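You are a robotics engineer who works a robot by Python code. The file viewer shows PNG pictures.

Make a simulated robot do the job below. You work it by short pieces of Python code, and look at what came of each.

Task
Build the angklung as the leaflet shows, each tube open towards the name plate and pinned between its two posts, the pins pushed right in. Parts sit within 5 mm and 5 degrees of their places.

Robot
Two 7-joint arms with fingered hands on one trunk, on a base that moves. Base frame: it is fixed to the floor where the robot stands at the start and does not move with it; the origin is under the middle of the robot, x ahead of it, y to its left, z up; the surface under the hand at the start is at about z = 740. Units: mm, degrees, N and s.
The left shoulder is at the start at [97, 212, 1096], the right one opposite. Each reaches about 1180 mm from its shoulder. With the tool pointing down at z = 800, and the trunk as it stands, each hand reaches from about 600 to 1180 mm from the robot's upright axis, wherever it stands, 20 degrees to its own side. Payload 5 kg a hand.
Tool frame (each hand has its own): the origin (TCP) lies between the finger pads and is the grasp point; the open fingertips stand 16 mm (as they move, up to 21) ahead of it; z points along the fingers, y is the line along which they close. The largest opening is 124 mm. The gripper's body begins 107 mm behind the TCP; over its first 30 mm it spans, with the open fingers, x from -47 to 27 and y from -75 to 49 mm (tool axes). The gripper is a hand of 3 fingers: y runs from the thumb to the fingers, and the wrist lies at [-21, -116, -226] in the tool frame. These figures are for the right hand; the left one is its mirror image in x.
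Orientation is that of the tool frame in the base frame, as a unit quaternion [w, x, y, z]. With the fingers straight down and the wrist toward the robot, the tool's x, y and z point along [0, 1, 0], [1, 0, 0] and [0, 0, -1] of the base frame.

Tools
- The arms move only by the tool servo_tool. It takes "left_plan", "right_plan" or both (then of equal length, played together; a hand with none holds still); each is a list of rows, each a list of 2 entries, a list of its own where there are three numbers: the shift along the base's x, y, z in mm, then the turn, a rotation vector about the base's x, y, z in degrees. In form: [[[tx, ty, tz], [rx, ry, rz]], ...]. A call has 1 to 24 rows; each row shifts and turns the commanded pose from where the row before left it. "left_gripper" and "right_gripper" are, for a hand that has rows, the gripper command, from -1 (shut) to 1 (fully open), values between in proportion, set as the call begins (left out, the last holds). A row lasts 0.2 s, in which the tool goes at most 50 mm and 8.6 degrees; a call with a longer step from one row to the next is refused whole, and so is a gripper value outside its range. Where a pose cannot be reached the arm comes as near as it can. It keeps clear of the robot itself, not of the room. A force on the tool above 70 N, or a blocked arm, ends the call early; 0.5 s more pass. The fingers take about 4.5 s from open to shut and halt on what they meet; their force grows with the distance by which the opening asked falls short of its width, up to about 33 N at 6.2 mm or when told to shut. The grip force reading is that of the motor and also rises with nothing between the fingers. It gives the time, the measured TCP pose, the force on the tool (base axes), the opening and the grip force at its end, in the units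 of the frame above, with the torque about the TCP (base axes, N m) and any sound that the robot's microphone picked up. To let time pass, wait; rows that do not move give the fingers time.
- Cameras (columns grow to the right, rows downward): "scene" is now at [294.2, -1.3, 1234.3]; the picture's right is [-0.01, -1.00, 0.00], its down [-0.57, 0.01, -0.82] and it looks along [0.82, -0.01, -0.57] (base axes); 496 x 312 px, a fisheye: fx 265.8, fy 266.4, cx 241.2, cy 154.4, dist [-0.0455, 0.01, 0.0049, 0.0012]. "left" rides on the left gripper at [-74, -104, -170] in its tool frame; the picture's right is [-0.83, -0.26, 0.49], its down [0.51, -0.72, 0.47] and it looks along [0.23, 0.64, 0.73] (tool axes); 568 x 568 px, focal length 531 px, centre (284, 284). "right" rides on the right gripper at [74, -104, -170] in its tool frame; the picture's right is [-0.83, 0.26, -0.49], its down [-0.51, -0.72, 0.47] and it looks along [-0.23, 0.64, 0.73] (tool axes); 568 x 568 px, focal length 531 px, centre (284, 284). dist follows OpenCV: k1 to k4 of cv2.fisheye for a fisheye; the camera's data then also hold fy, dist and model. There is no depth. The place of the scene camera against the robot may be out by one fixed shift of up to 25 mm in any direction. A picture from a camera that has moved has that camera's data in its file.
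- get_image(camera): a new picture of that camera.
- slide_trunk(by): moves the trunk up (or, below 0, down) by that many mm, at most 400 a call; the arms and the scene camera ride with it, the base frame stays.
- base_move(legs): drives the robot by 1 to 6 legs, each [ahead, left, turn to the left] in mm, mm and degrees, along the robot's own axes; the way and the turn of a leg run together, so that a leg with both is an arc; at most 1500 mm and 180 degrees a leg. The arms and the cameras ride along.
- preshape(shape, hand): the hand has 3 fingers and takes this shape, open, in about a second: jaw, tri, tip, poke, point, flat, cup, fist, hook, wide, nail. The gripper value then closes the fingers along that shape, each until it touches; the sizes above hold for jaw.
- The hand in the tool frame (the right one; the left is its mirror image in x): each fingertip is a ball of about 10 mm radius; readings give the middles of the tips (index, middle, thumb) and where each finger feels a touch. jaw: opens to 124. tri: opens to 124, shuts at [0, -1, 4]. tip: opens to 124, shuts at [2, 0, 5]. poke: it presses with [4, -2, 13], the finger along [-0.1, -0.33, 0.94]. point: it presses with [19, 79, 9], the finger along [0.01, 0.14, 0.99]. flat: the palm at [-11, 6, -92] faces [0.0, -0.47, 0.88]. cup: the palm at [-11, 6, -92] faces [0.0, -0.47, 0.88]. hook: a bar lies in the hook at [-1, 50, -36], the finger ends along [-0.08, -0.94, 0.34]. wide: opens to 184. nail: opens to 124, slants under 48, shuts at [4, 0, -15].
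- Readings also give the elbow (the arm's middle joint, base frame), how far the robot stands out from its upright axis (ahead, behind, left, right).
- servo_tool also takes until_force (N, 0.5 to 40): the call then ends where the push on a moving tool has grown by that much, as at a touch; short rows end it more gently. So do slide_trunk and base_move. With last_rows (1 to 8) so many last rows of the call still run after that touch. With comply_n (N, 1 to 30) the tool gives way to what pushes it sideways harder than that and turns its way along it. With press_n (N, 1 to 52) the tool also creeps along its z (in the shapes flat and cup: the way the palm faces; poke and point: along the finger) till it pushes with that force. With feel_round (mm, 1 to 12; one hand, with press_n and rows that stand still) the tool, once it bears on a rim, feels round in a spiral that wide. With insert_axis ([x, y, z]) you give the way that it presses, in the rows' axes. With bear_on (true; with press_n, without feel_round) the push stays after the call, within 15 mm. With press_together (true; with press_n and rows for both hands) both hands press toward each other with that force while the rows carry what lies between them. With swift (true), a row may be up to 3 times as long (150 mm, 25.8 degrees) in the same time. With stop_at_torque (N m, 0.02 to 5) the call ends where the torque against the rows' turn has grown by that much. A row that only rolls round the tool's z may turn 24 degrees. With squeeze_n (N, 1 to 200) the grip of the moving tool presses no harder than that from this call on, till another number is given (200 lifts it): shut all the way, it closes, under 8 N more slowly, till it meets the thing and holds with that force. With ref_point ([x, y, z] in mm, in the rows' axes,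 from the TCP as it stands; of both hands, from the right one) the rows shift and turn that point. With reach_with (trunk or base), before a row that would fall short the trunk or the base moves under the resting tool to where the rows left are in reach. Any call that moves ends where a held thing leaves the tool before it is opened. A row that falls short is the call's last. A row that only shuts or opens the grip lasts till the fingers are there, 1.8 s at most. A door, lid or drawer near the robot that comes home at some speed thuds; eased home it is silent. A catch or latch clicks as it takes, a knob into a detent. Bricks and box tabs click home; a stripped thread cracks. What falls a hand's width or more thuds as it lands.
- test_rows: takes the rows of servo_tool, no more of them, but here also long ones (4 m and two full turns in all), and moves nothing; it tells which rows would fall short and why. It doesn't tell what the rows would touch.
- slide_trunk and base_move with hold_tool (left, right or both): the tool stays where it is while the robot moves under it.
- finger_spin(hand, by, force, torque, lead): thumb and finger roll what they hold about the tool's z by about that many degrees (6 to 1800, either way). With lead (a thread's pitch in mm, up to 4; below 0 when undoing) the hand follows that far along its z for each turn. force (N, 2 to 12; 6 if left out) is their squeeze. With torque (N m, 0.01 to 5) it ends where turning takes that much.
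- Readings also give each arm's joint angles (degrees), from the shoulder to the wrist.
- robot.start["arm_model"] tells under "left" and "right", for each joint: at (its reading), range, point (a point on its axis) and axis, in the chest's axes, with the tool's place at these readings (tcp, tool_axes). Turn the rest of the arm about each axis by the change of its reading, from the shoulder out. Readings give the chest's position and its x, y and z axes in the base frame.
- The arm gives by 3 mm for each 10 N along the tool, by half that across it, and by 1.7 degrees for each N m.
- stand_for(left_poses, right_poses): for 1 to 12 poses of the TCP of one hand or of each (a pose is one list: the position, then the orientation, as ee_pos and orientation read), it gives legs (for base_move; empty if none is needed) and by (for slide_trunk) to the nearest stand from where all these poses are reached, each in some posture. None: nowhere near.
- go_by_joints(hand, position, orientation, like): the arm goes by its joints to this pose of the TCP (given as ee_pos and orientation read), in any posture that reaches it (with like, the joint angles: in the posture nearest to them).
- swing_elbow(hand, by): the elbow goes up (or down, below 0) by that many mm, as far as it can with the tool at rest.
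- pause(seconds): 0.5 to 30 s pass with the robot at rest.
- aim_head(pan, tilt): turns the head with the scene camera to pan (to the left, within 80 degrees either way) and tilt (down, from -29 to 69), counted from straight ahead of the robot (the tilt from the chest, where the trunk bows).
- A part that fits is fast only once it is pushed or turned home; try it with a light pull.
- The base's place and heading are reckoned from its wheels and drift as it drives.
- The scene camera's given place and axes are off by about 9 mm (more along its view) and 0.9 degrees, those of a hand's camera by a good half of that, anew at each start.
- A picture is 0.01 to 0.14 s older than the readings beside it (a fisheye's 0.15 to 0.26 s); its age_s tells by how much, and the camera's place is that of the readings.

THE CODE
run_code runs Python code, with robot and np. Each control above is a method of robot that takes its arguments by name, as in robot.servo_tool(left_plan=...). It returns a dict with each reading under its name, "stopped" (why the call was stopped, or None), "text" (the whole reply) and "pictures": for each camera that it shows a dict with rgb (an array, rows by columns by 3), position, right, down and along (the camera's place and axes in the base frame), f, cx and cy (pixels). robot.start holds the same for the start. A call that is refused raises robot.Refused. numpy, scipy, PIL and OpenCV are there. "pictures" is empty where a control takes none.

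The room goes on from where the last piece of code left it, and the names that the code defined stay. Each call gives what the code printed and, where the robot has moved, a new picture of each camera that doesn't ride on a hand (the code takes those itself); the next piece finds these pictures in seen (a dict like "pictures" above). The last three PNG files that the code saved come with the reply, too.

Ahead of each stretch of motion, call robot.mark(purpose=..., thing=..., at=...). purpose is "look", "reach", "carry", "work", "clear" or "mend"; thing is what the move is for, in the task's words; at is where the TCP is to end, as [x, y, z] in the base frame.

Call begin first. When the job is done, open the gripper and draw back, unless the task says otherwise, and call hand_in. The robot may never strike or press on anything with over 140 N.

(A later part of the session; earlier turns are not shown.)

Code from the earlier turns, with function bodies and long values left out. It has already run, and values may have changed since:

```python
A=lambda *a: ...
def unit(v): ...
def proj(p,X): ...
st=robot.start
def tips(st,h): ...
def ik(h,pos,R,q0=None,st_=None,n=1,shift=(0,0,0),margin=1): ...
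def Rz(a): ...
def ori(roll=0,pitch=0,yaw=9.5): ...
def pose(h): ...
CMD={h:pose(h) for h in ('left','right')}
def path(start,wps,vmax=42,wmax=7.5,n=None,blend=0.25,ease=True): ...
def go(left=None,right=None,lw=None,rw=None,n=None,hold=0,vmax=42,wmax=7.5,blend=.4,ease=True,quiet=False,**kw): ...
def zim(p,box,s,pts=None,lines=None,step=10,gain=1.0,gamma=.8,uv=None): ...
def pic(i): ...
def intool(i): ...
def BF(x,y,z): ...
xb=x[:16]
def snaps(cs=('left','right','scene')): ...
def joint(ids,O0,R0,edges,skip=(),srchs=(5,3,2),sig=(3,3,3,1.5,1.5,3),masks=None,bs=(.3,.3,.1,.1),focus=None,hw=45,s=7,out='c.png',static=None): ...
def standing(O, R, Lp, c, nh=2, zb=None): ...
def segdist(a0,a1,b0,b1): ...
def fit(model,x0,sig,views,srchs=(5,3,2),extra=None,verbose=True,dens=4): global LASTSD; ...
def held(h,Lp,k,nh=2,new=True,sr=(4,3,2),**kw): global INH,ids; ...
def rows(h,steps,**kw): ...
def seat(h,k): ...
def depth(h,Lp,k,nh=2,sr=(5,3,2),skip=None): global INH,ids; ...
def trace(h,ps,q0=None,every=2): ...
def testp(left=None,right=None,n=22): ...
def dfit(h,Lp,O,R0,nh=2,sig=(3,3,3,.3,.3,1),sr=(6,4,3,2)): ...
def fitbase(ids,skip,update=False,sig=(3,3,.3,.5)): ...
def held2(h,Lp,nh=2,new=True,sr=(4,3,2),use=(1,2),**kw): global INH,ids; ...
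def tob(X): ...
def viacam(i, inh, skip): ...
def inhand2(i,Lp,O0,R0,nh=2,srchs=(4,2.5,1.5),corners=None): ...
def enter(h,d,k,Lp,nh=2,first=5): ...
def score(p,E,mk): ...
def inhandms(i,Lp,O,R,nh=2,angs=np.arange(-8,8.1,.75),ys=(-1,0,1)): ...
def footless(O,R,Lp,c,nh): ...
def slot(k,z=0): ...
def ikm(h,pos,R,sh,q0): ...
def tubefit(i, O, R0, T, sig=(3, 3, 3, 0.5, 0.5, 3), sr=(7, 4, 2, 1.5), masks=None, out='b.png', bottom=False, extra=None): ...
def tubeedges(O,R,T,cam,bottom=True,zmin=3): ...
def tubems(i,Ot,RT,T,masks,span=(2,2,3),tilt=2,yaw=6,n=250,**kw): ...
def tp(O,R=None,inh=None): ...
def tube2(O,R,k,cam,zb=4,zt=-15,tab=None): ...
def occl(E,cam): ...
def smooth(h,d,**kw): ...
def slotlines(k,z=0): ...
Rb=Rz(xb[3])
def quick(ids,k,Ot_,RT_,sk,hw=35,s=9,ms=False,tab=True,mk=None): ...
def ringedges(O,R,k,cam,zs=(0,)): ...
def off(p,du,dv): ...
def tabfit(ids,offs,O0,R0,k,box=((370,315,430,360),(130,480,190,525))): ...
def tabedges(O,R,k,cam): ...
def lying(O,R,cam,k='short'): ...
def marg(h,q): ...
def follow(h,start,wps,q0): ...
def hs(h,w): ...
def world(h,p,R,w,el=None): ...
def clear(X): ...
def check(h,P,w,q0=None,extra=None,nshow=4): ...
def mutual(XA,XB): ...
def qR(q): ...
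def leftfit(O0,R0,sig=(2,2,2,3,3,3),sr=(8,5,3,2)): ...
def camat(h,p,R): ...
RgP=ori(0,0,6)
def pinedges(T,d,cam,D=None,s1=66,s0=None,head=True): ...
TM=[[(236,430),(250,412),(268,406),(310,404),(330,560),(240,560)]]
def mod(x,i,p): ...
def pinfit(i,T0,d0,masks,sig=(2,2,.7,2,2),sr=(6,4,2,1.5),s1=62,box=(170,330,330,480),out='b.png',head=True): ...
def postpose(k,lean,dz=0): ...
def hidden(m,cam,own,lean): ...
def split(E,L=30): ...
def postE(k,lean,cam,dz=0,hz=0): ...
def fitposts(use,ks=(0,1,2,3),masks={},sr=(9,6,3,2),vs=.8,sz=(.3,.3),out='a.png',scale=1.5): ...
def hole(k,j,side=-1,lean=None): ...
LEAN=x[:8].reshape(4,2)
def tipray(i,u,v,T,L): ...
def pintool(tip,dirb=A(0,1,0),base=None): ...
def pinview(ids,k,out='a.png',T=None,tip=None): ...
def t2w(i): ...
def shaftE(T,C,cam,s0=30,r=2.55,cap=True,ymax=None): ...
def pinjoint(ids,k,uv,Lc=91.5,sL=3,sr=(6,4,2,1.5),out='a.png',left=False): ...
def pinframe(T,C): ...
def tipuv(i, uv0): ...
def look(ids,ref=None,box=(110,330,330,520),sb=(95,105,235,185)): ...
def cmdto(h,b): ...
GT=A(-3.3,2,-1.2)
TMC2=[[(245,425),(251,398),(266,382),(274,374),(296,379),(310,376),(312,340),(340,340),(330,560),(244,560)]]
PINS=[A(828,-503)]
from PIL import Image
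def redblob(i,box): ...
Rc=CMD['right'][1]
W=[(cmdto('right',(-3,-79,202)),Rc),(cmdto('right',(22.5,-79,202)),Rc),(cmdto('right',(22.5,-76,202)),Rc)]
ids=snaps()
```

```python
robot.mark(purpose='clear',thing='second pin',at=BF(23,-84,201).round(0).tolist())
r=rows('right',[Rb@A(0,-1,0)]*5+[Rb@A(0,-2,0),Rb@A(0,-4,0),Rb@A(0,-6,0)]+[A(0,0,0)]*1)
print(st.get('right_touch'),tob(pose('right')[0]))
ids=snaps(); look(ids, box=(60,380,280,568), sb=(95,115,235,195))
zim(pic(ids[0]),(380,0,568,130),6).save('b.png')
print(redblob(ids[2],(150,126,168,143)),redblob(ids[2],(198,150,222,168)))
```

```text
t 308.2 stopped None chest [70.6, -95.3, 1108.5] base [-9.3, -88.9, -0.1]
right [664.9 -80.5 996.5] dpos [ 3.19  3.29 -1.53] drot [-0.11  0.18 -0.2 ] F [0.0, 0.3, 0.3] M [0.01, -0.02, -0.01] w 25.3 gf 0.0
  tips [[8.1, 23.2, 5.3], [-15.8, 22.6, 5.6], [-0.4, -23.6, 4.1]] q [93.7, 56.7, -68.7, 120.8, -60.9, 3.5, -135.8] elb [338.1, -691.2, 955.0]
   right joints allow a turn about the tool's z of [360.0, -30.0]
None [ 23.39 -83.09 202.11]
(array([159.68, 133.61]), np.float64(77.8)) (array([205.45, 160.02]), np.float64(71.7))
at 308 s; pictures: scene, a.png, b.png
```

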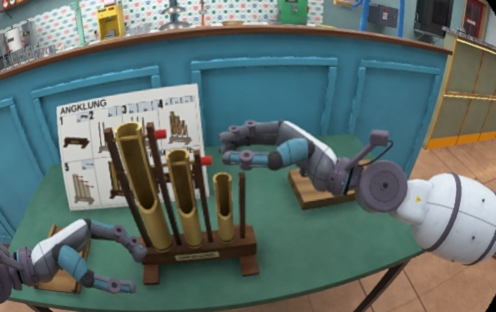

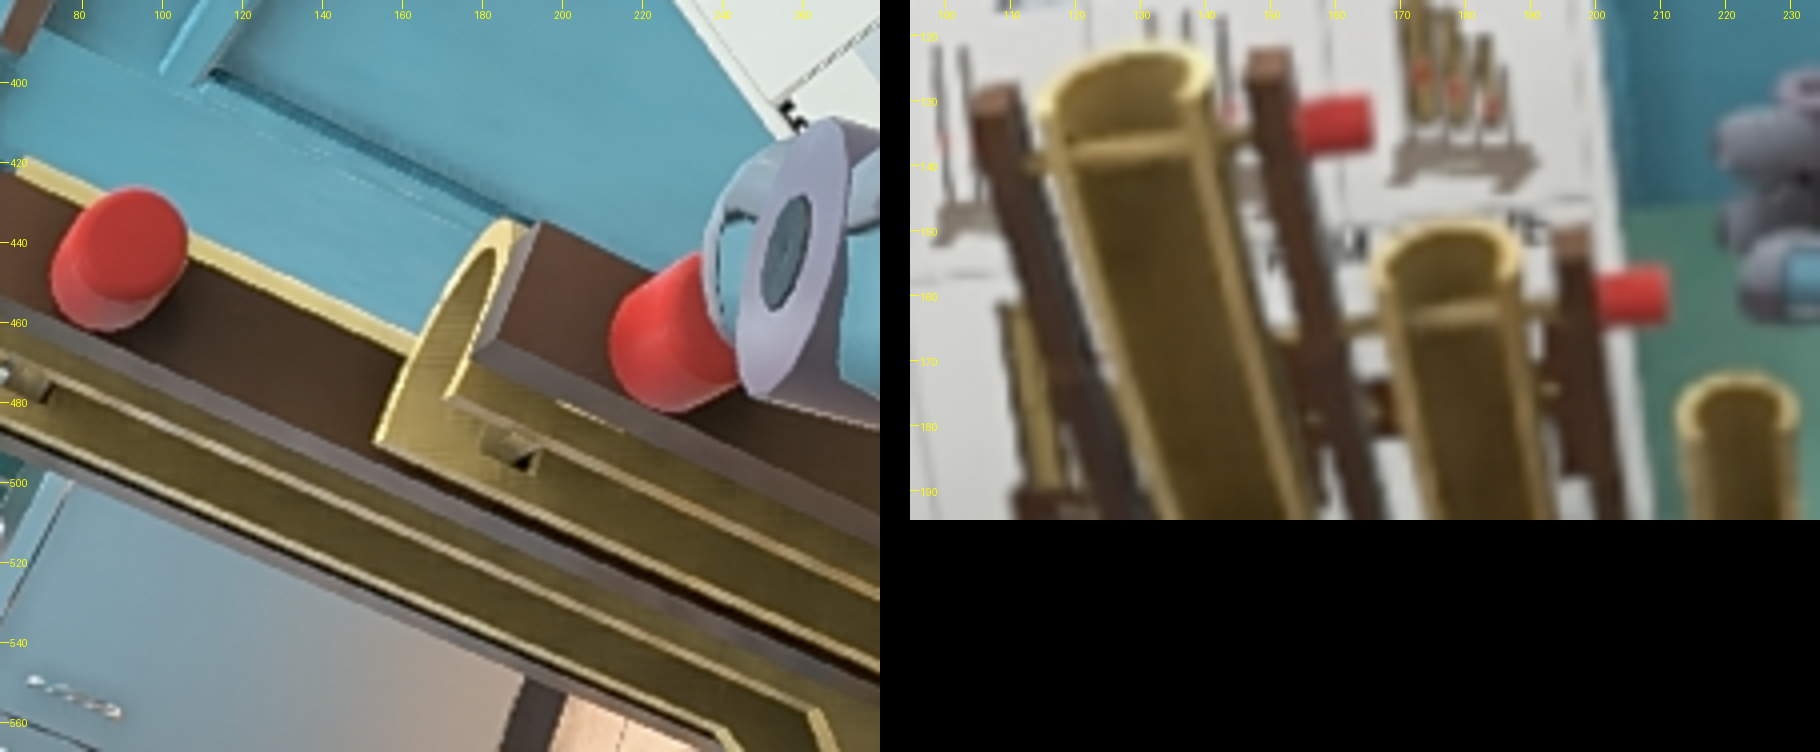

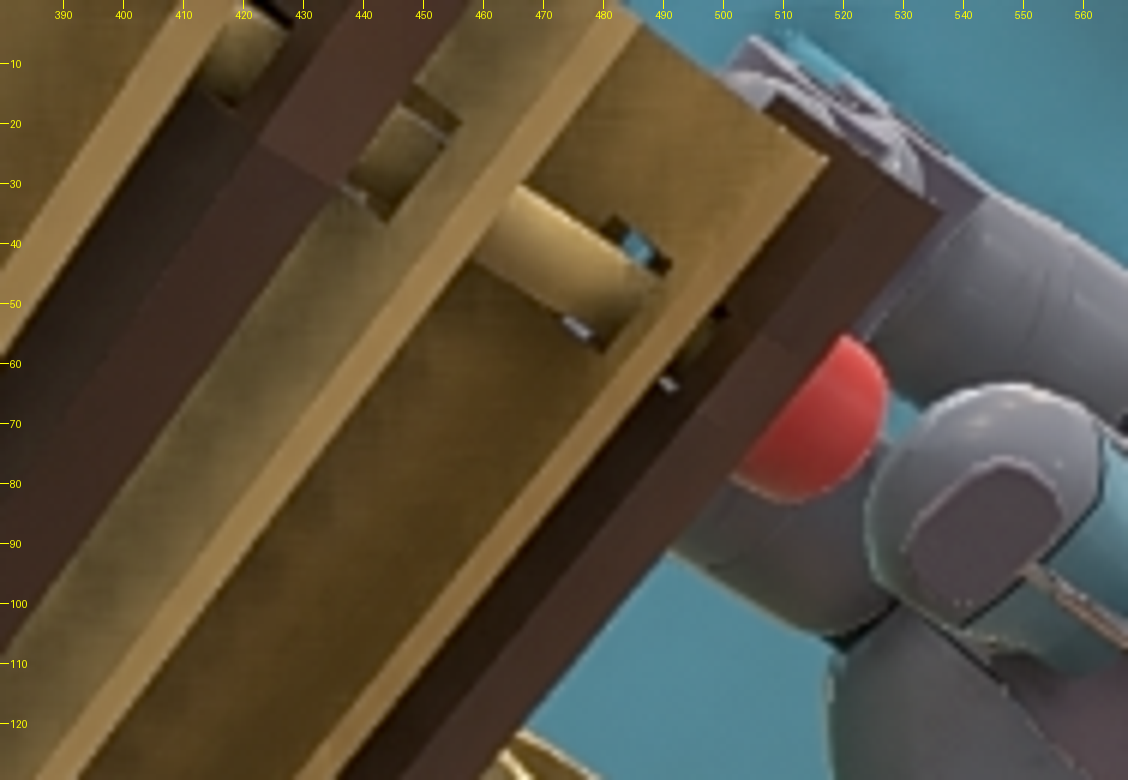

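```python
print(PINS,GT,RgP)
top=A(826,-503.5,839.4); gP=top-RgP@GT
Rc=CMD['right'][1]
W=[(CMD['right'][0]+Rb@A(0,-70,5),Rc),(gP+A(-25,15,85),ori(14,0,7)),(gP+A(0,0,30),RgP)]
P=path(CMD['right'],W,42,7.5,None,.4,True); print(len(P))
XS,q=check('right',P,27)
try: print(testp('right',P))
except Exception as e: print('err',e)
```

```text
[array([ 828., -503.])] [-3.3  2.  -1.2] [[-0.1   0.99  0.  ]
 [ 0.99  0.1   0.  ]
 [ 0.    0.   -1.  ]]
16
right err 0 margin 18.0 [ 108.   64.  -67.   97. -113.   64. -153.] [('pin0', (18, 0, 15)), ('p4', (30, 11, 0)), ('t-66', (37, 5, 0)), ('p3', (49, 10, 0))]
err not enough values to unpack (expected 2, got 1)
at 308 s; pictures: none, as the robot has not moved
```

```python
testp(right=W,n=18)
q=st['right_joint angles']
for p,R in path(CMD['right'],W,n=18,blend=.4):
    e,q,el,wr=ik('right',p,R,q0=q)[0]; print(p.round(0),np.round(q),np.round(el))
```

```text
every row is in reach
right fingertips at the last pose, as now bent (base frame): [[848.0, -486.0, 861.0], [850.0, -510.0, 861.0], [802.0, -499.0, 862.0]]
[664. -96. 999.] [  89.   57.  -63.  121.  -59.    7. -138.] [ 325. -693.  940.]
[ 668. -121. 1001.] [  84.   58.  -56.  120.  -55.   11. -142.] [ 307. -697.  925.]
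[ 675. -155. 1001.] [  80.   60.  -50.  118.  -52.   16. -147.] [ 289. -707.  925.]
[ 685. -184.  996.] [  83.   63.  -51.  117.  -53.   21. -146.] [ 281. -719.  948.]
[ 695. -211.  989.] [  86.   65.  -53.  115.  -56.   25. -145.] [ 276. -729.  970.]
[ 706. -239.  982.] [  90.   67.  -54.  113.  -60.   30. -144.] [ 272. -736.  987.]
[ 716. -267.  976.] [  92.   68.  -55.  111.  -63.   35. -144.] [ 270. -740. 1001.]
[ 727. -295.  969.] [  95.   69.  -56.  109.  -67.   39. -144.] [ 270. -742. 1011.]
[ 737. -322.  962.] [  98.   69.  -57.  107.  -71.   44. -145.] [ 271. -743. 1021.]
[ 748. -350.  956.] [ 100.   69.  -58.  105.  -75.   48. -146.] [ 273. -744. 1028.]
[ 758. -378.  949.] [ 102.   69.  -59.  103.  -79.   52. -148.] [ 275. -744. 1034.]
[ 769. -406.  942.] [ 104.   69.  -60.  101.  -83.   55. -150.] [ 279. -743. 1040.]
[ 779. -433.  936.] [ 106.   69.  -61.  100.  -88.   58. -151.] [ 283. -742. 1044.]
[ 789. -461.  929.] [ 107.   68.  -62.   98.  -92.   61. -153.] [ 287. -740. 1048.]
[ 800. -483.  917.] [ 108.   68.  -63.   97.  -98.   62. -155.] [ 293. -737. 1049.]
[ 812. -493.  895.] [ 108.   66.  -65.   97. -105.   63. -154.] [ 303. -732. 1045.]
[ 820. -498.  877.] [ 108.   65.  -66.   97. -110.   64. -153.] [ 311. -727. 1041.]
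[ 824. -500.  868.] [ 108.   64.  -67.   97. -113.   64. -153.] [ 315. -725. 1038.]
at 308 s; pictures: scene
```

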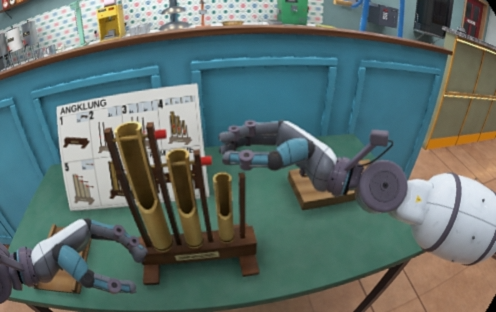

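```python
robot.mark(purpose='reach',thing='third pin',at=gP.round(0).tolist())
r=go(right=W,rw=27,n=18,hold=3)
ids=snaps(); i=ids[1]
p0,R0=t2w(i); T0=R0.T@(top-p0); print('T0',T0)
T,d=pinfit(i,T0,A(0,0,1),TM,sig=(3,3,.7,2,2),sr=(8,5,3,1.5))
print('top world',p0+R0@T,'dir',R0@d)
Image.fromarray(pic(i)['rgb']).resize((852,852)).save('a.png')
```

```text
t 312.7 stopped None chest [70.5, -95.9, 1110.3] base [-9.3, -88.9, -0.1]
right [ 824.7 -496.   866.3] dpos [ 1.03  4.43 -1.9 ] drot [ 0.09 -0.08  0.  ] F [-0.5, -0.7, 0.3] M [0.02, 0.02, -0.01] w 25.4 gf 0.1
  tips [[8.1, 23.2, 5.3], [-15.8, 22.6, 5.6], [-0.4, -23.6, 4.1]] q [107.2, 63.9, -66.3, 96.9, -113.2, 64.2, -152.8] elb [318.6, -722.0, 1033.5]
   left_mean force [0.1, 0.04, 0.16]
   right_mean force [-0.1, 0.0, -0.28]
   right joints allow a turn about the tool's z of [340.0, -10.0]
T0 [-6.4  -1.21 27.04]
 n,med [(19, 0.09)]
pin top [-5.73 -1.52 27.09] dir [-0. -0.  1.] sd [0.33 0.43 0.69 1.04 1.36]
top world [ 825.62 -502.86  839.36] dir [-0. -0. -1.]
at 313 s; pictures: scene, b.png, a.png
```

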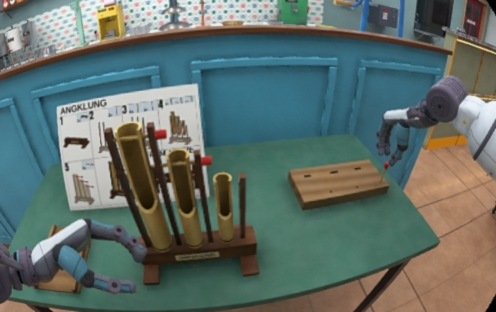

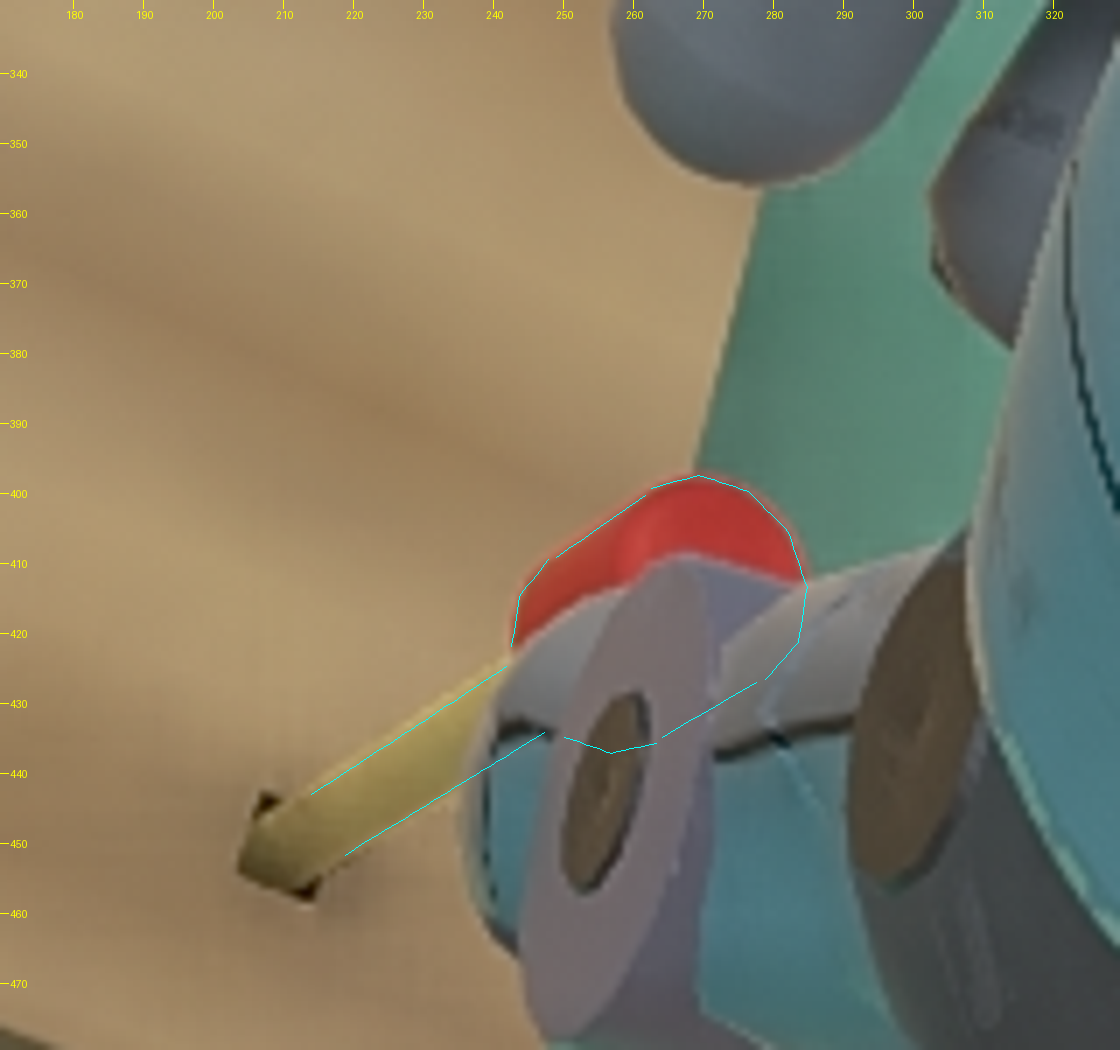

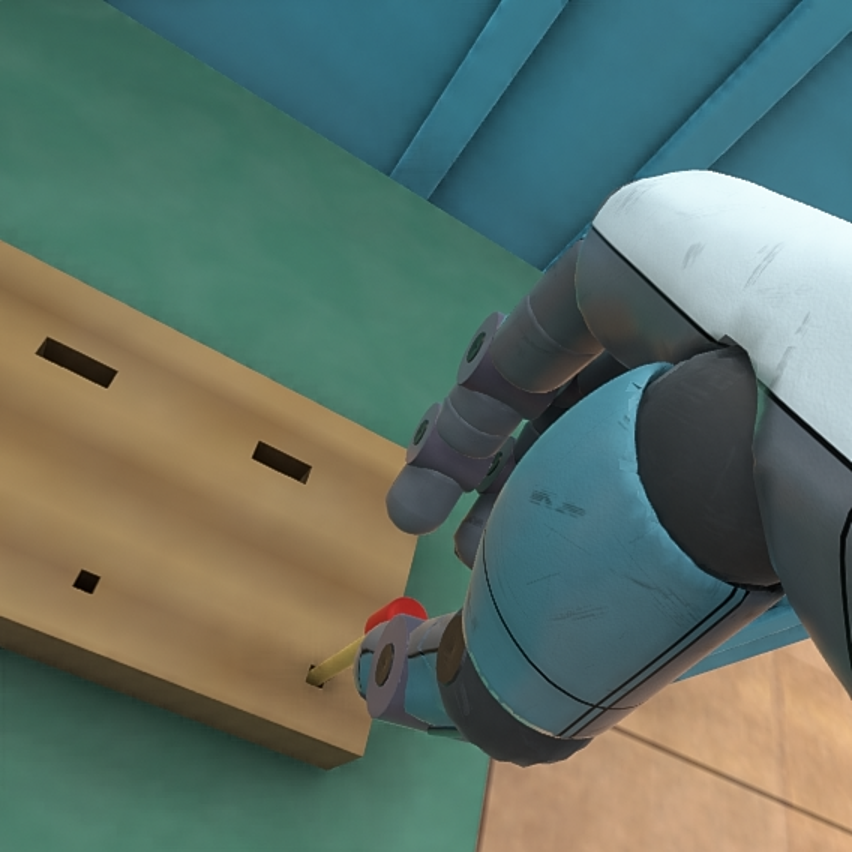

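```python
dlt=R0@(T-GT)
r=go(right=[(CMD['right'][0]+A(dlt[0],dlt[1],dlt[2]*.35),RgP),(CMD['right'][0]+dlt,RgP)],n=5,hold=2)
ids=snaps(); i=ids[1]; top=p0+R0@T
p0,R0=t2w(i); T0=R0.T@(top-p0); print('T0',T0, st.get('right_touch'))
T,d=pinfit(i,T0,A(0,0,1),TM,sig=(2,2,.7,2,2),sr=(6,4,3,1.5))
print('top world',p0+R0@T,'dir',R0@d)
```

```text
t 314.2 stopped None chest [70.4, -95.9, 1110.3] base [-9.3, -88.9, -0.1]
right [ 820.9 -500.3  838.3] dpos [ 0.46  2.83 -1.6 ] drot [ 0.25 -0.07  0.  ] F [0.1, 0.3, 0.0] M [-0.02, -0.03, 0.0] w 25.4 gf 0.1
  tips [[8.1, 23.2, 5.3], [-15.8, 22.6, 5.6], [-0.4, -23.6, 4.1]] q [106.1, 64.9, -68.4, 97.2, -113.9, 61.1, -152.1] elb [311.3, -727.2, 1032.6]
   left_mean force [0.03, -0.05, -0.45]
   right_mean force [0.47, 0.16, 0.11]
   right joints allow a turn about the tool's z of [340.0, -10.0]
T0 [-3.39  3.29 -0.29] None
 n,med [(30, 0.14)]
pin top [-2.36  4.22 -0.52] dir [ 0.01 -0.02  1.  ] sd [0.32 0.47 0.62 0.89 1.4 ]
top world [ 826.43 -501.74  839.59] dir [-0.02  0.01 -1.  ]
at 314 s; pictures: scene, b.png
```

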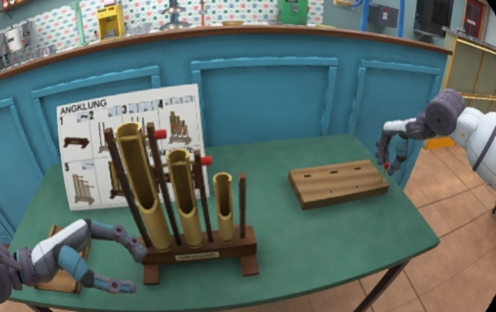

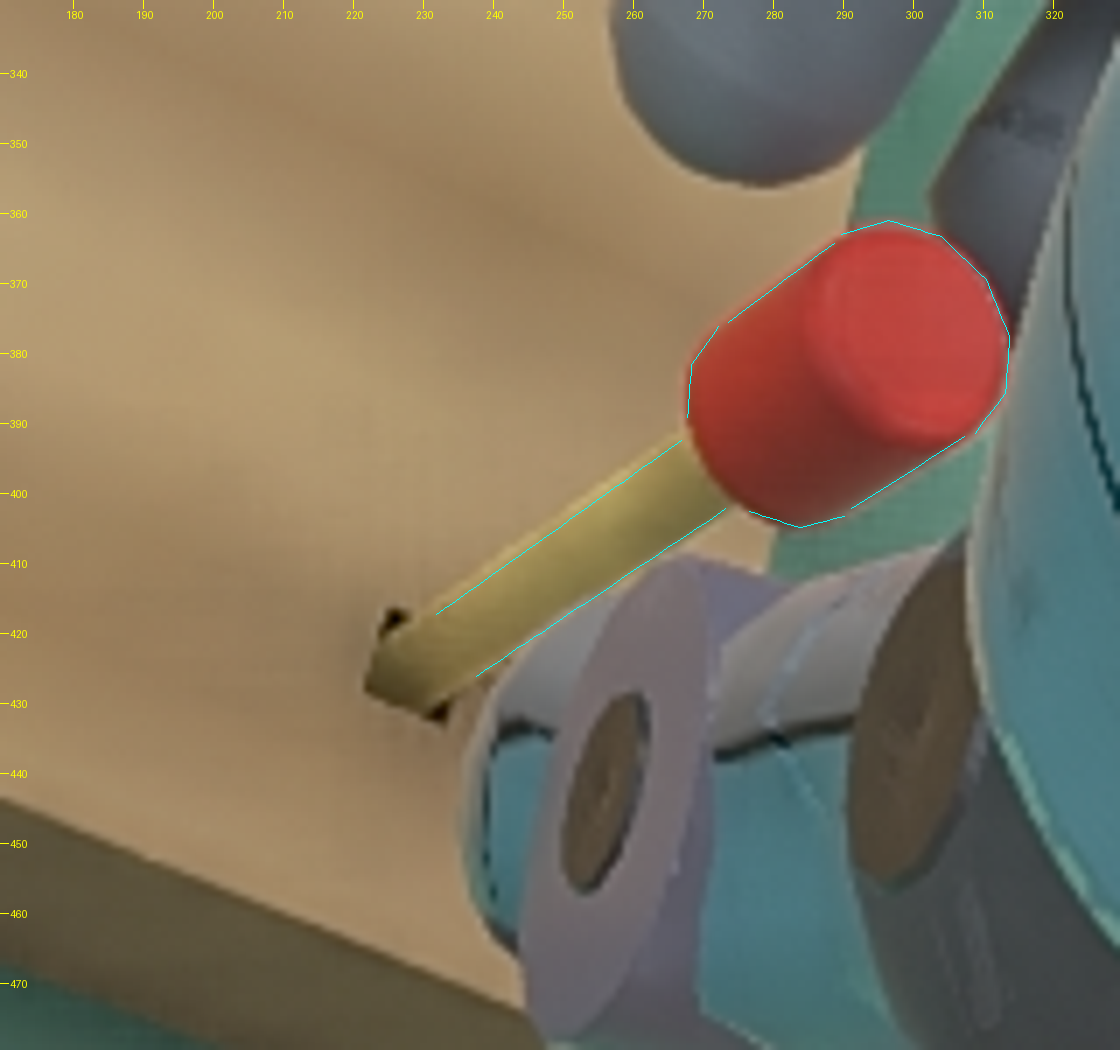

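```python
dlt=R0@A(.5,1.8,.6)
r=rows('right',[dlt/2]*2+[A(0,0,0)]*7,right_gripper=-1,squeeze_n=7.8)
ids=snaps(); i=ids[1]; top=p0+R0@T
p0,R0=t2w(i); T0=R0.T@(top-p0); print('T0',T0, st.get('right_touch'))
T,d=pinfit(i,T0,A(0,0,1),TMC2,sig=(2,2,.7,2,2),sr=(6,4,3,1.5))
```

```text
t 317.6 stopped None chest [70.4, -96.0, 1110.3] base [-9.3, -88.9, -0.1]
right [ 822.2 -499.   837. ] dpos [ 0.02  3.44 -2.31] drot [ 0.09 -0.08  0.  ] F [0.6, 1.2, -0.4] M [0.01, 0.03, 0.0] w 1.3 gf 5.4
  tips [[8.7, 6.2, 4.8], [-16.2, 10.7, 5.0], [0.6, -13.8, 3.3]] q [106.1, 64.6, -68.5, 97.0, -114.1, 61.1, -152.1] elb [311.3, -724.8, 1034.5]
   left_mean force [-0.1, -0.07, -0.05]
   right_mean force [0.24, -0.07, 0.06]
   right_touch [[2.1, 3.0, 5.2], [-9.9, 5.7, 5.2], [-2.7, -6.2, 3.8]]
   right joints allow a turn about the tool's z of [340.0, -10.0]
T0 [-2.51  2.18 -1.55] [[2.1, 3.0, 5.2], [-9.9, 5.7, 5.2], [-2.7, -6.2, 3.8]]
 n,med [(11, 0.18)]
pin top [-4.16  0.6  -1.5 ] dir [0.01 0.01 1.  ] sd [0.38 0.49 0.67 1.17 1.6 ]
at 318 s; pictures: scene, b.png
```

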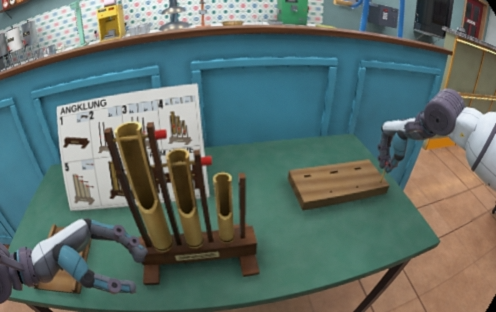

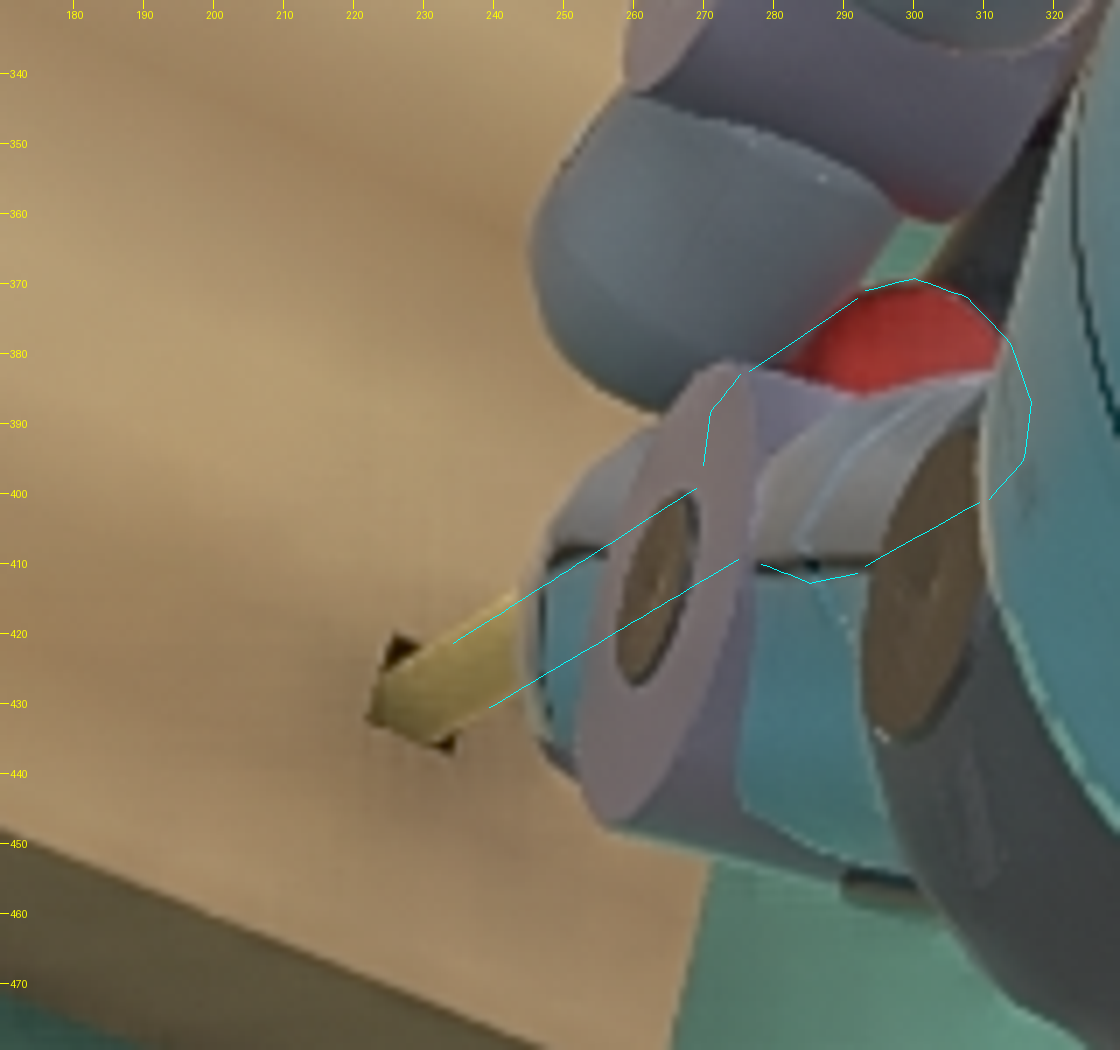

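```python
robot.mark(purpose='carry',thing='third pin',at=BF(0,-214,150).round(0).tolist())
r=rows('right',[A(0,0,z) for z in (2,4,6,7,7,7,4)]+[A(0,0,0)]*2)
ids=snaps(); i=ids[1]; print(st.get('right_touch'))
T,d=pinfit(i,T,d,TMC2,sig=(2,2,.5,2,2),sr=(6,4,3,1.5),s1=85)
print(proj(intool(i),T+d*91.5))
```

```text
t 319.4 stopped None chest [70.5, -96.0, 1110.3] base [-9.3, -88.9, -0.1]
right [ 823.8 -501.1  872.6] dpos [ 1.62  1.34 -3.71] drot [ 0.25 -0.07  0.  ] F [-0.2, -0.5, 0.4] M [0.01, 0.0, -0.03] w 2.2 gf 5.6
  tips [[8.7, 6.2, 4.8], [-16.2, 10.7, 5.0], [0.6, -13.8, 3.3]] q [108.3, 64.5, -67.0, 96.8, -112.3, 64.3, -153.3] elb [314.4, -725.7, 1040.8]
   left_mean force [0.01, -0.06, -0.11]
   right_mean force [-0.22, 0.21, 0.2]
   right_touch [[0.6, 3.2, 5.7], [-10.4, 4.7, 5.1], [-3.3, -6.2, 3.4]]
   right joints allow a turn about the tool's z of [340.0, -10.0]
[[0.6, 3.2, 5.7], [-10.4, 4.7, 5.1], [-3.3, -6.2, 3.4]]
 n,med [(18, 0.13)]
pin top [-4.19  0.6  -1.5 ] dir [-0.01  0.    1.  ] sd [0.34 0.38 0.49 1.03 1.45]
[215.3  442.56]
at 319 s; pictures: scene, b.png
```

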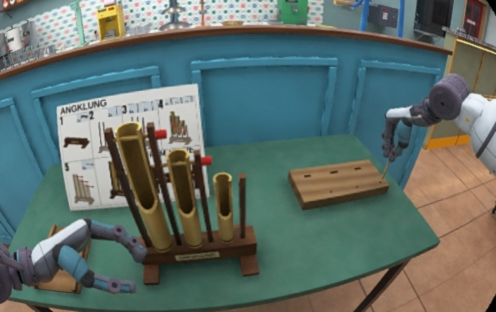

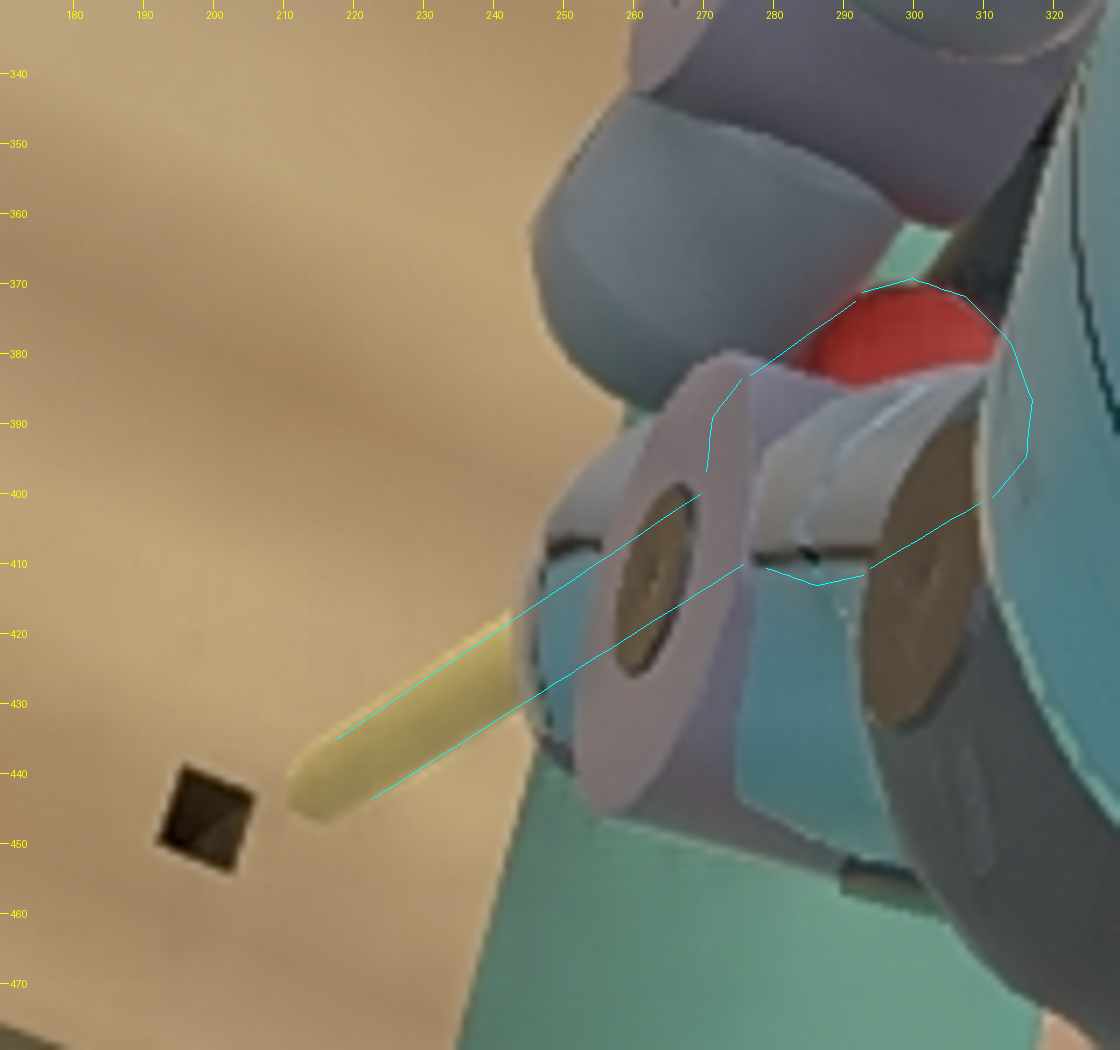

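```python
Tp=T.copy(); tipT=tipray(i,215.5,441.5,Tp,91.5); dp=unit(tipT-Tp); print(Tp,tipT,dp)
PINS=[]
# the arm reads about (1,3,-1.5) off its command here, and the true place is about (1,-1.4,-2.2) off the reading
bias=Rb@A(-1,1.4,2.2)-A(1.2,3.2,-1.2)
def pt_(b): p,R=pintool(BF(*b)); return p+bias,R
W=[(CMD['right'][0]+A(-25,10,45),ori(14,0,7)),pt_((0,-206,148)),pt_((0,-121,145.5))]
P=path(CMD['right'],W,42,7.5,None,.4,True); print(len(P))
ex=np.array([np.r_[Tp+dp*s,3] for s in np.linspace(0,95,8)])
XS,q=check('right',P,2,extra=ex)
P2=path(W[-1],[pt_((0,-22,145.5))],10,7.5,None,.4,False)
XS,q=check('right',P2,2,q0=q)
q=st['right_joint angles']
for p,R in P+P2:
    e,q,el,wr=ik('right',p,R,q0=q)[0]; print(p.round(0),(p+R@tipT).round(0),np.round(q),np.round(el))
testp(right=W+[pt_((0,-22,145.5))],n=24)
```

```text
[-4.19  0.6  -1.5 ] [-4.6   1.33 90.  ] [-0.    0.01  1.  ]
16
right err 0 margin 1.0 [  65.   62.  -39.  116.  -36.   23. -167.] [('p4', (12, 39, 15)), ('t-66', (35, 39, 15)), ('table', (48, 39, 0)), ('p3', (78, 39, 15))]
right err 0 margin 6.0 [  79.   59.  -58.  121.  -46.    8. -157.] [('p4', (-5, 5, 9)), ('t-66', (19, 5, 9)), ('p3', (61, 5, 9)), ('t0', (81, 5, 9))]
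[ 818. -501.  885.] [ 819. -501.  795.] [ 108.   65.  -66.   97. -109.   64. -154.] [ 308. -730. 1045.]
[ 808. -497.  902.] [ 809. -489.  812.] [ 108.   67.  -64.   97. -103.   63. -155.] [ 298. -735. 1047.]
[ 795. -488.  919.] [ 794. -468.  831.] [ 107.   68.  -62.   97.  -95.   62. -156.] [ 285. -741. 1049.]
[ 783. -470.  925.] [ 780. -439.  840.] [ 105.   70.  -61.   98.  -89.   59. -155.] [ 275. -746. 1046.]
[ 771. -451.  927.] [ 766. -410.  847.] [ 103.   71.  -60.   98.  -82.   56. -155.] [ 265. -750. 1042.]
[ 759. -431.  930.] [ 753. -380.  856.] [ 100.   72.  -59.   99.  -75.   52. -156.] [ 255. -753. 1038.]
[ 747. -412.  933.] [ 739. -352.  866.] [  97.   73.  -57.  101.  -67.   48. -157.] [ 245. -756. 1033.]
[ 735. -393.  936.] [ 725. -325.  878.] [  93.   73.  -56.  102.  -60.   44. -159.] [ 237. -758. 1026.]
[ 723. -374.  939.] [ 712. -299.  890.] [  89.   73.  -54.  103.  -52.   41. -162.] [ 229. -759. 1018.]
[ 711. -355.  941.] [ 699. -274.  903.] [  84.   73.  -51.  105.  -43.   38. -166.] [ 223. -758. 1006.]
[ 699. -335.  944.] [ 686. -250.  917.] [  78.   72.  -48.  106.  -35.   35. -171.] [ 217. -756.  990.]
[ 686. -316.  947.] [ 673. -228.  931.] [  67.   69.  -36.  108.  -33.   34. -171.] [ 209. -746.  948.]
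[ 675. -293.  949.] [ 661. -204.  942.] [  61.   65.  -31.  110.  -31.   32. -171.] [ 205. -734.  914.]
[ 667. -256.  949.] [ 653. -167.  945.] [  62.   63.  -34.  113.  -33.   28. -170.] [ 214. -727.  903.]
[ 662. -227.  948.] [ 648. -138.  944.] [  64.   62.  -37.  115.  -35.   24. -168.] [ 225. -722.  900.]
[ 660. -213.  947.] [ 646. -124.  943.] [  65.   62.  -39.  116.  -36.   23. -167.] [ 231. -720.  900.]
[ 658. -203.  947.] [ 644. -114.  943.] [  66.   62.  -41.  117.  -37.   21. -166.] [ 236. -718.  900.]
[ 657. -193.  947.] [ 642. -104.  943.] [  68.   61.  -42.  117.  -38.   20. -165.] [ 241. -717.  900.]
[ 655. -183.  947.] [641. -94. 943.] [  69.   61.  -44.  118.  -39.   19. -164.] [ 246. -715.  900.]
[ 653. -174.  947.] [639. -85. 943.] [  70.   61.  -46.  118.  -40.   17. -163.] [ 251. -713.  901.]
[ 652. -164.  947.] [637. -75. 943.] [  71.   60.  -47.  119.  -41.   16. -162.] [ 257. -711.  902.]
[ 650. -154.  947.] [636. -65. 943.] [  73.   60.  -49.  120.  -42.   15. -161.] [ 262. -709.  903.]
[ 649. -144.  947.] [634. -55. 943.] [  74.   60.  -51.  120.  -43.   13. -160.] [ 269. -707.  905.]
[ 647. -135.  947.] [633. -46. 943.] [  76.   59.  -53.  120.  -44.   12. -159.] [ 275. -705.  907.]
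[ 645. -125.  947.] [631. -36. 943.] [  78.   59.  -56.  121.  -45.   10. -158.] [ 282. -703.  910.]
[ 644. -115.  947.] [629. -26. 943.] [  79.   59.  -58.  121.  -46.    8. -157.] [ 290. -701.  913.]
every row is in reach
right fingertips at the last pose, as now bent (base frame): [[650.0, -106.0, 953.0], [655.0, -105.0, 929.0], [631.0, -111.0, 946.0]]
at 319 s; pictures: scene
```

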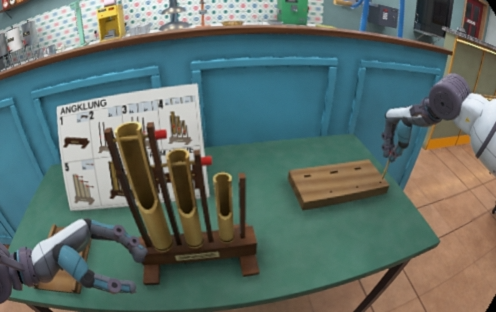

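```python
for a in (8,12,16,20):
    base3=ori(90,0,xb[3])@Rz(a)
    def pt_(b): p,R=pintool(BF(*b),base=base3); return p+bias,R
    W=[(CMD['right'][0]+A(-25,10,45),ori(14,0,7)),pt_((0,-196,148)),pt_((0,-121,145.5))]
    P=path(CMD['right'],W,42,7.5,None,.4,True); print(a,len(P))
    XS,q=check('right',P,2,extra=ex)
    P2=path(W[-1],[pt_((0,-28,145.5))],10,7.5,None,.4,False)
    XS,q=check('right',P2,2,q0=q)
```

```text
8 16
right err 0 margin 7.0 [  76.   67.  -52.  117.  -34.   20. -160.] [('p4', (12, 39, 15)), ('t-66', (35, 39, 15)), ('table', (48, 39, 0)), ('p3', (78, 39, 15))]
right err 0 margin 13.0 [  92.   62.  -71.  122.  -44.    7. -149.] [('p4', (1, 5, 9)), ('t-66', (24, 5, 9)), ('p3', (67, 5, 9)), ('t0', (87, 5, 9))]
12 16
right err 0 margin 13.0 [  80.   68.  -55.  117.  -37.   20. -152.] [('p4', (12, 39, 15)), ('t-66', (35, 39, 15)), ('table', (48, 39, 0)), ('p3', (78, 39, 15))]
right err 0 margin 21.0 [  97.   63.  -77.  122.  -48.    6. -140.] [('p4', (1, 5, 9)), ('t-66', (24, 5, 9)), ('p3', (67, 5, 9)), ('t0', (87, 5, 9))]
16 16
right err 0 margin 17.0 [  83.   68.  -58.  118.  -41.   21. -144.] [('p4', (12, 39, 15)), ('t-66', (35, 39, 15)), ('table', (48, 39, 0)), ('p3', (78, 39, 15))]
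right err 0 margin 21.0 [ 102.   63.  -81.  123.  -56.    7. -127.] [('p4', (1, 5, 9)), ('t-66', (24, 5, 9)), ('p3', (67, 5, 9)), ('t0', (87, 5, 9))]
20 16
right err 0 margin 17.0 [  85.   69.  -59.  118.  -46.   22. -135.] [('p4', (12, 39, 15)), ('t-66', (35, 39, 15)), ('table', (48, 39, 0)), ('p3', (78, 39, 15))]
right err 0 margin 21.0 [ 102.   63.  -80.  123.  -68.   10. -112.] [('p4', (1, 5, 9)), ('t-66', (24, 5, 9)), ('p3', (67, 5, 9)), ('t0', (87, 5, 9))]
at 319 s; pictures: none, as the robot has not moved
```

```python
base3=ori(90,0,xb[3])@Rz(14)
W=[(CMD['right'][0]+A(-25,10,45),ori(14,0,7)),pt_((0,-196,148)),pt_((0,-121,145.5))]
r=go(right=W,n=19,hold=3)
ids=snaps(); print(st.get('right_touch'))
uv=tipuv(ids[1],A(215.5,441.5)); print(uv)
LEAN[2]=[-.6,0]
C,T,ln,Ct=pinjoint(ids,2,uv,sL=.7,out='b.png')
look(ids,sb=(185,145,325,225))
```

```text
t 323.9 stopped None chest [70.1, -94.2, 1110.2] base [-9.3, -88.9, -0.1]
right [ 661.2 -210.4  946.4] dpos [ 0.12  2.05 -1.11] drot [ 0.16 -0.07 -0.07] F [0.8, 0.6, -1.0] M [-0.02, 0.05, -0.02] w 2.4 gf 7.9
  tips [[8.3, 4.8, 4.1], [-16.2, 10.7, 5.0], [0.8, -13.0, 2.9]] q [81.3, 67.9, -56.9, 117.5, -39.0, 20.1, -148.5] elb [248.0, -739.4, 968.2]
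   left_mean force [0.13, 0.1, 0.01]
   right_mean force [-0.02, -0.05, -0.07]
   right_touch [[0.8, 2.9, 5.2], [-10.8, 4.3, 4.9], [-2.9, -4.9, 3.2]]
   right joints allow a turn about the tool's z of [360.0, -30.0]
[[0.8, 2.9, 5.2], [-10.8, 4.3, 4.9], [-2.9, -4.9, 3.2]]
[210.25 446.  ]
 n,med [(307, 0.2), (125, 0.31)]
tip [  -4.28 -121.08  148.9 ] head [  -1.55 -212.43  145.84] L 91.4 holes [   0.13 -104.07  145.5 ] [ -0.23 -36.17 145.55] shifts [0.55 1.66 0.81 0.98 0.27 0.99] tip in tool [-2.71 -2.15 89.89]
at 324 s; pictures: scene, b.png, a.png
```

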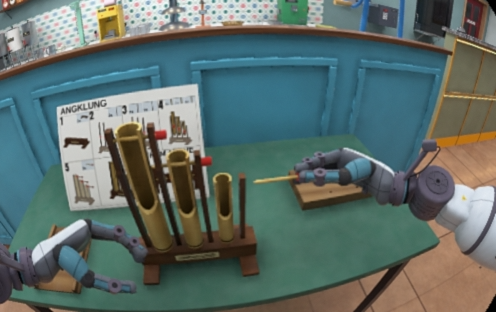

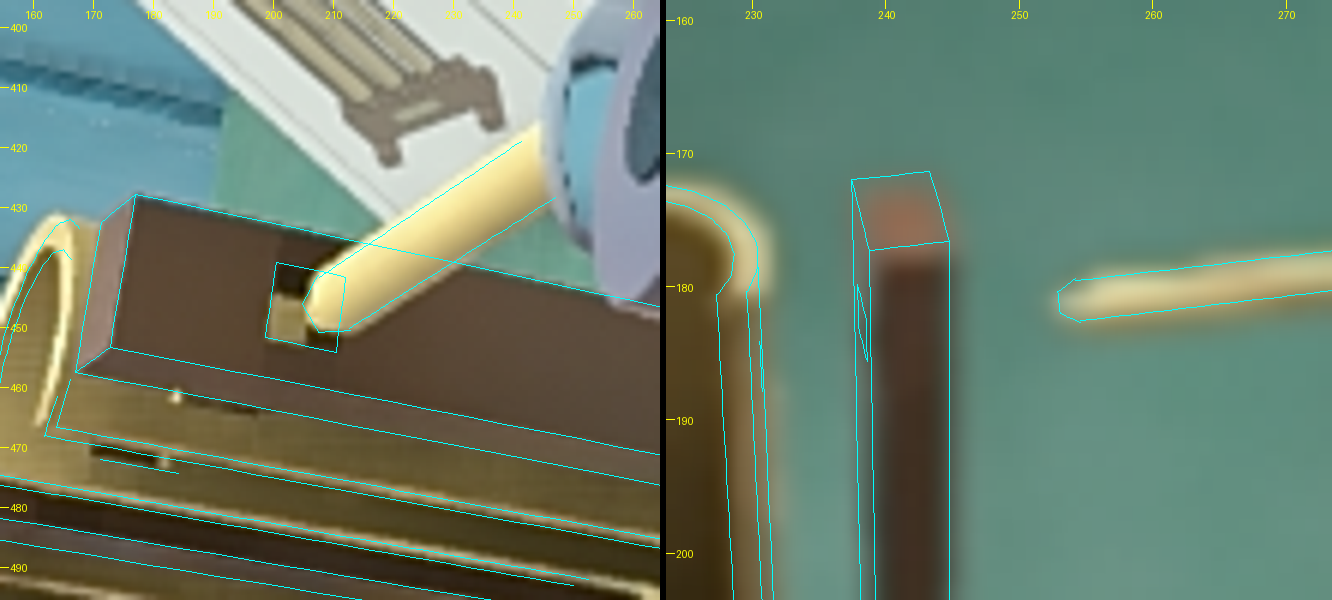

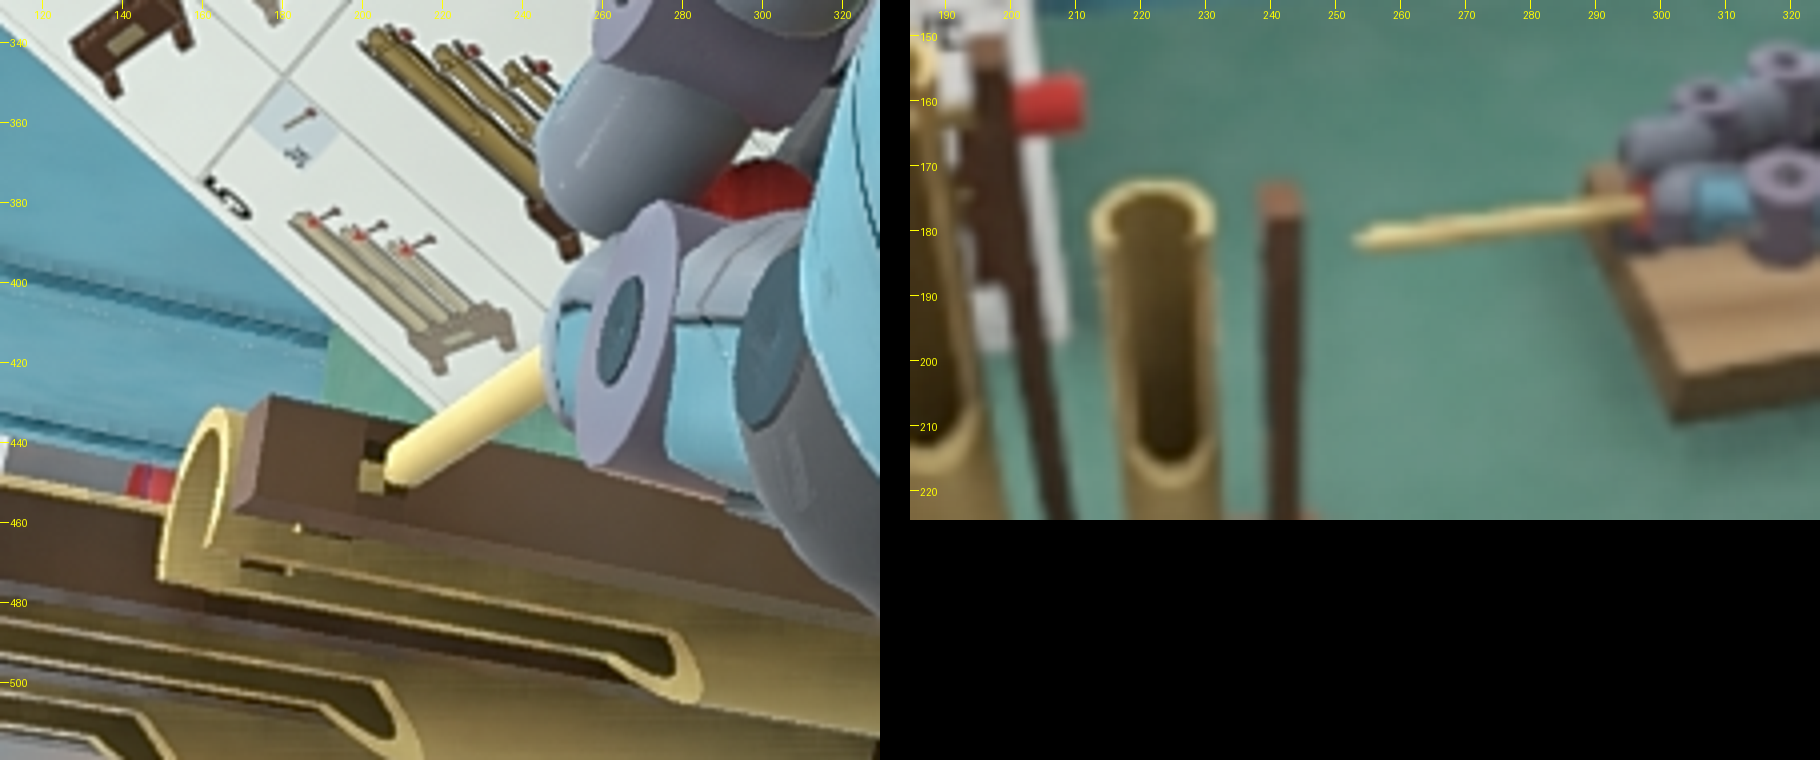

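```python
T1,d1=pinfit(ids[1],Tp,unit(Ct-Tp),TMC2,sig=(1,1,.3,1,1),sr=(4,3,2,1.5),s1=85,out='c.png')
print(T1+d1*91.5)
C2,T2,ln2,Ct2=pinjoint(ids,2,uv,sL=.7,out='b.png',left=True)
zim(pic(ids[0]),(410,100,568,230),6).save('a.png')
```

```text
n,med [(18, 0.54)]
pin top [-4.56  1.19 -1.52] dir [ 0.02 -0.02  1.  ] sd [0.33 0.34 0.29 0.59 0.81]
[-2.74 -0.47 89.95]
 n,med [(309, 0.21), (124, 0.31), (392, 0.09)]
tip [  -4.59 -121.96  149.11] head [  -1.69 -212.84  145.9 ] L 91.0 holes [   0.06 -104.2   145.5 ] [ -0.23 -36.02 145.55] shifts [ 0.62  2.08  0.76  1.45  0.25  0.7   2.04 -1.88  1.45] tip in tool [-2.59 -2.36 89.41]
at 324 s; pictures: c.png, b.png, a.png
```

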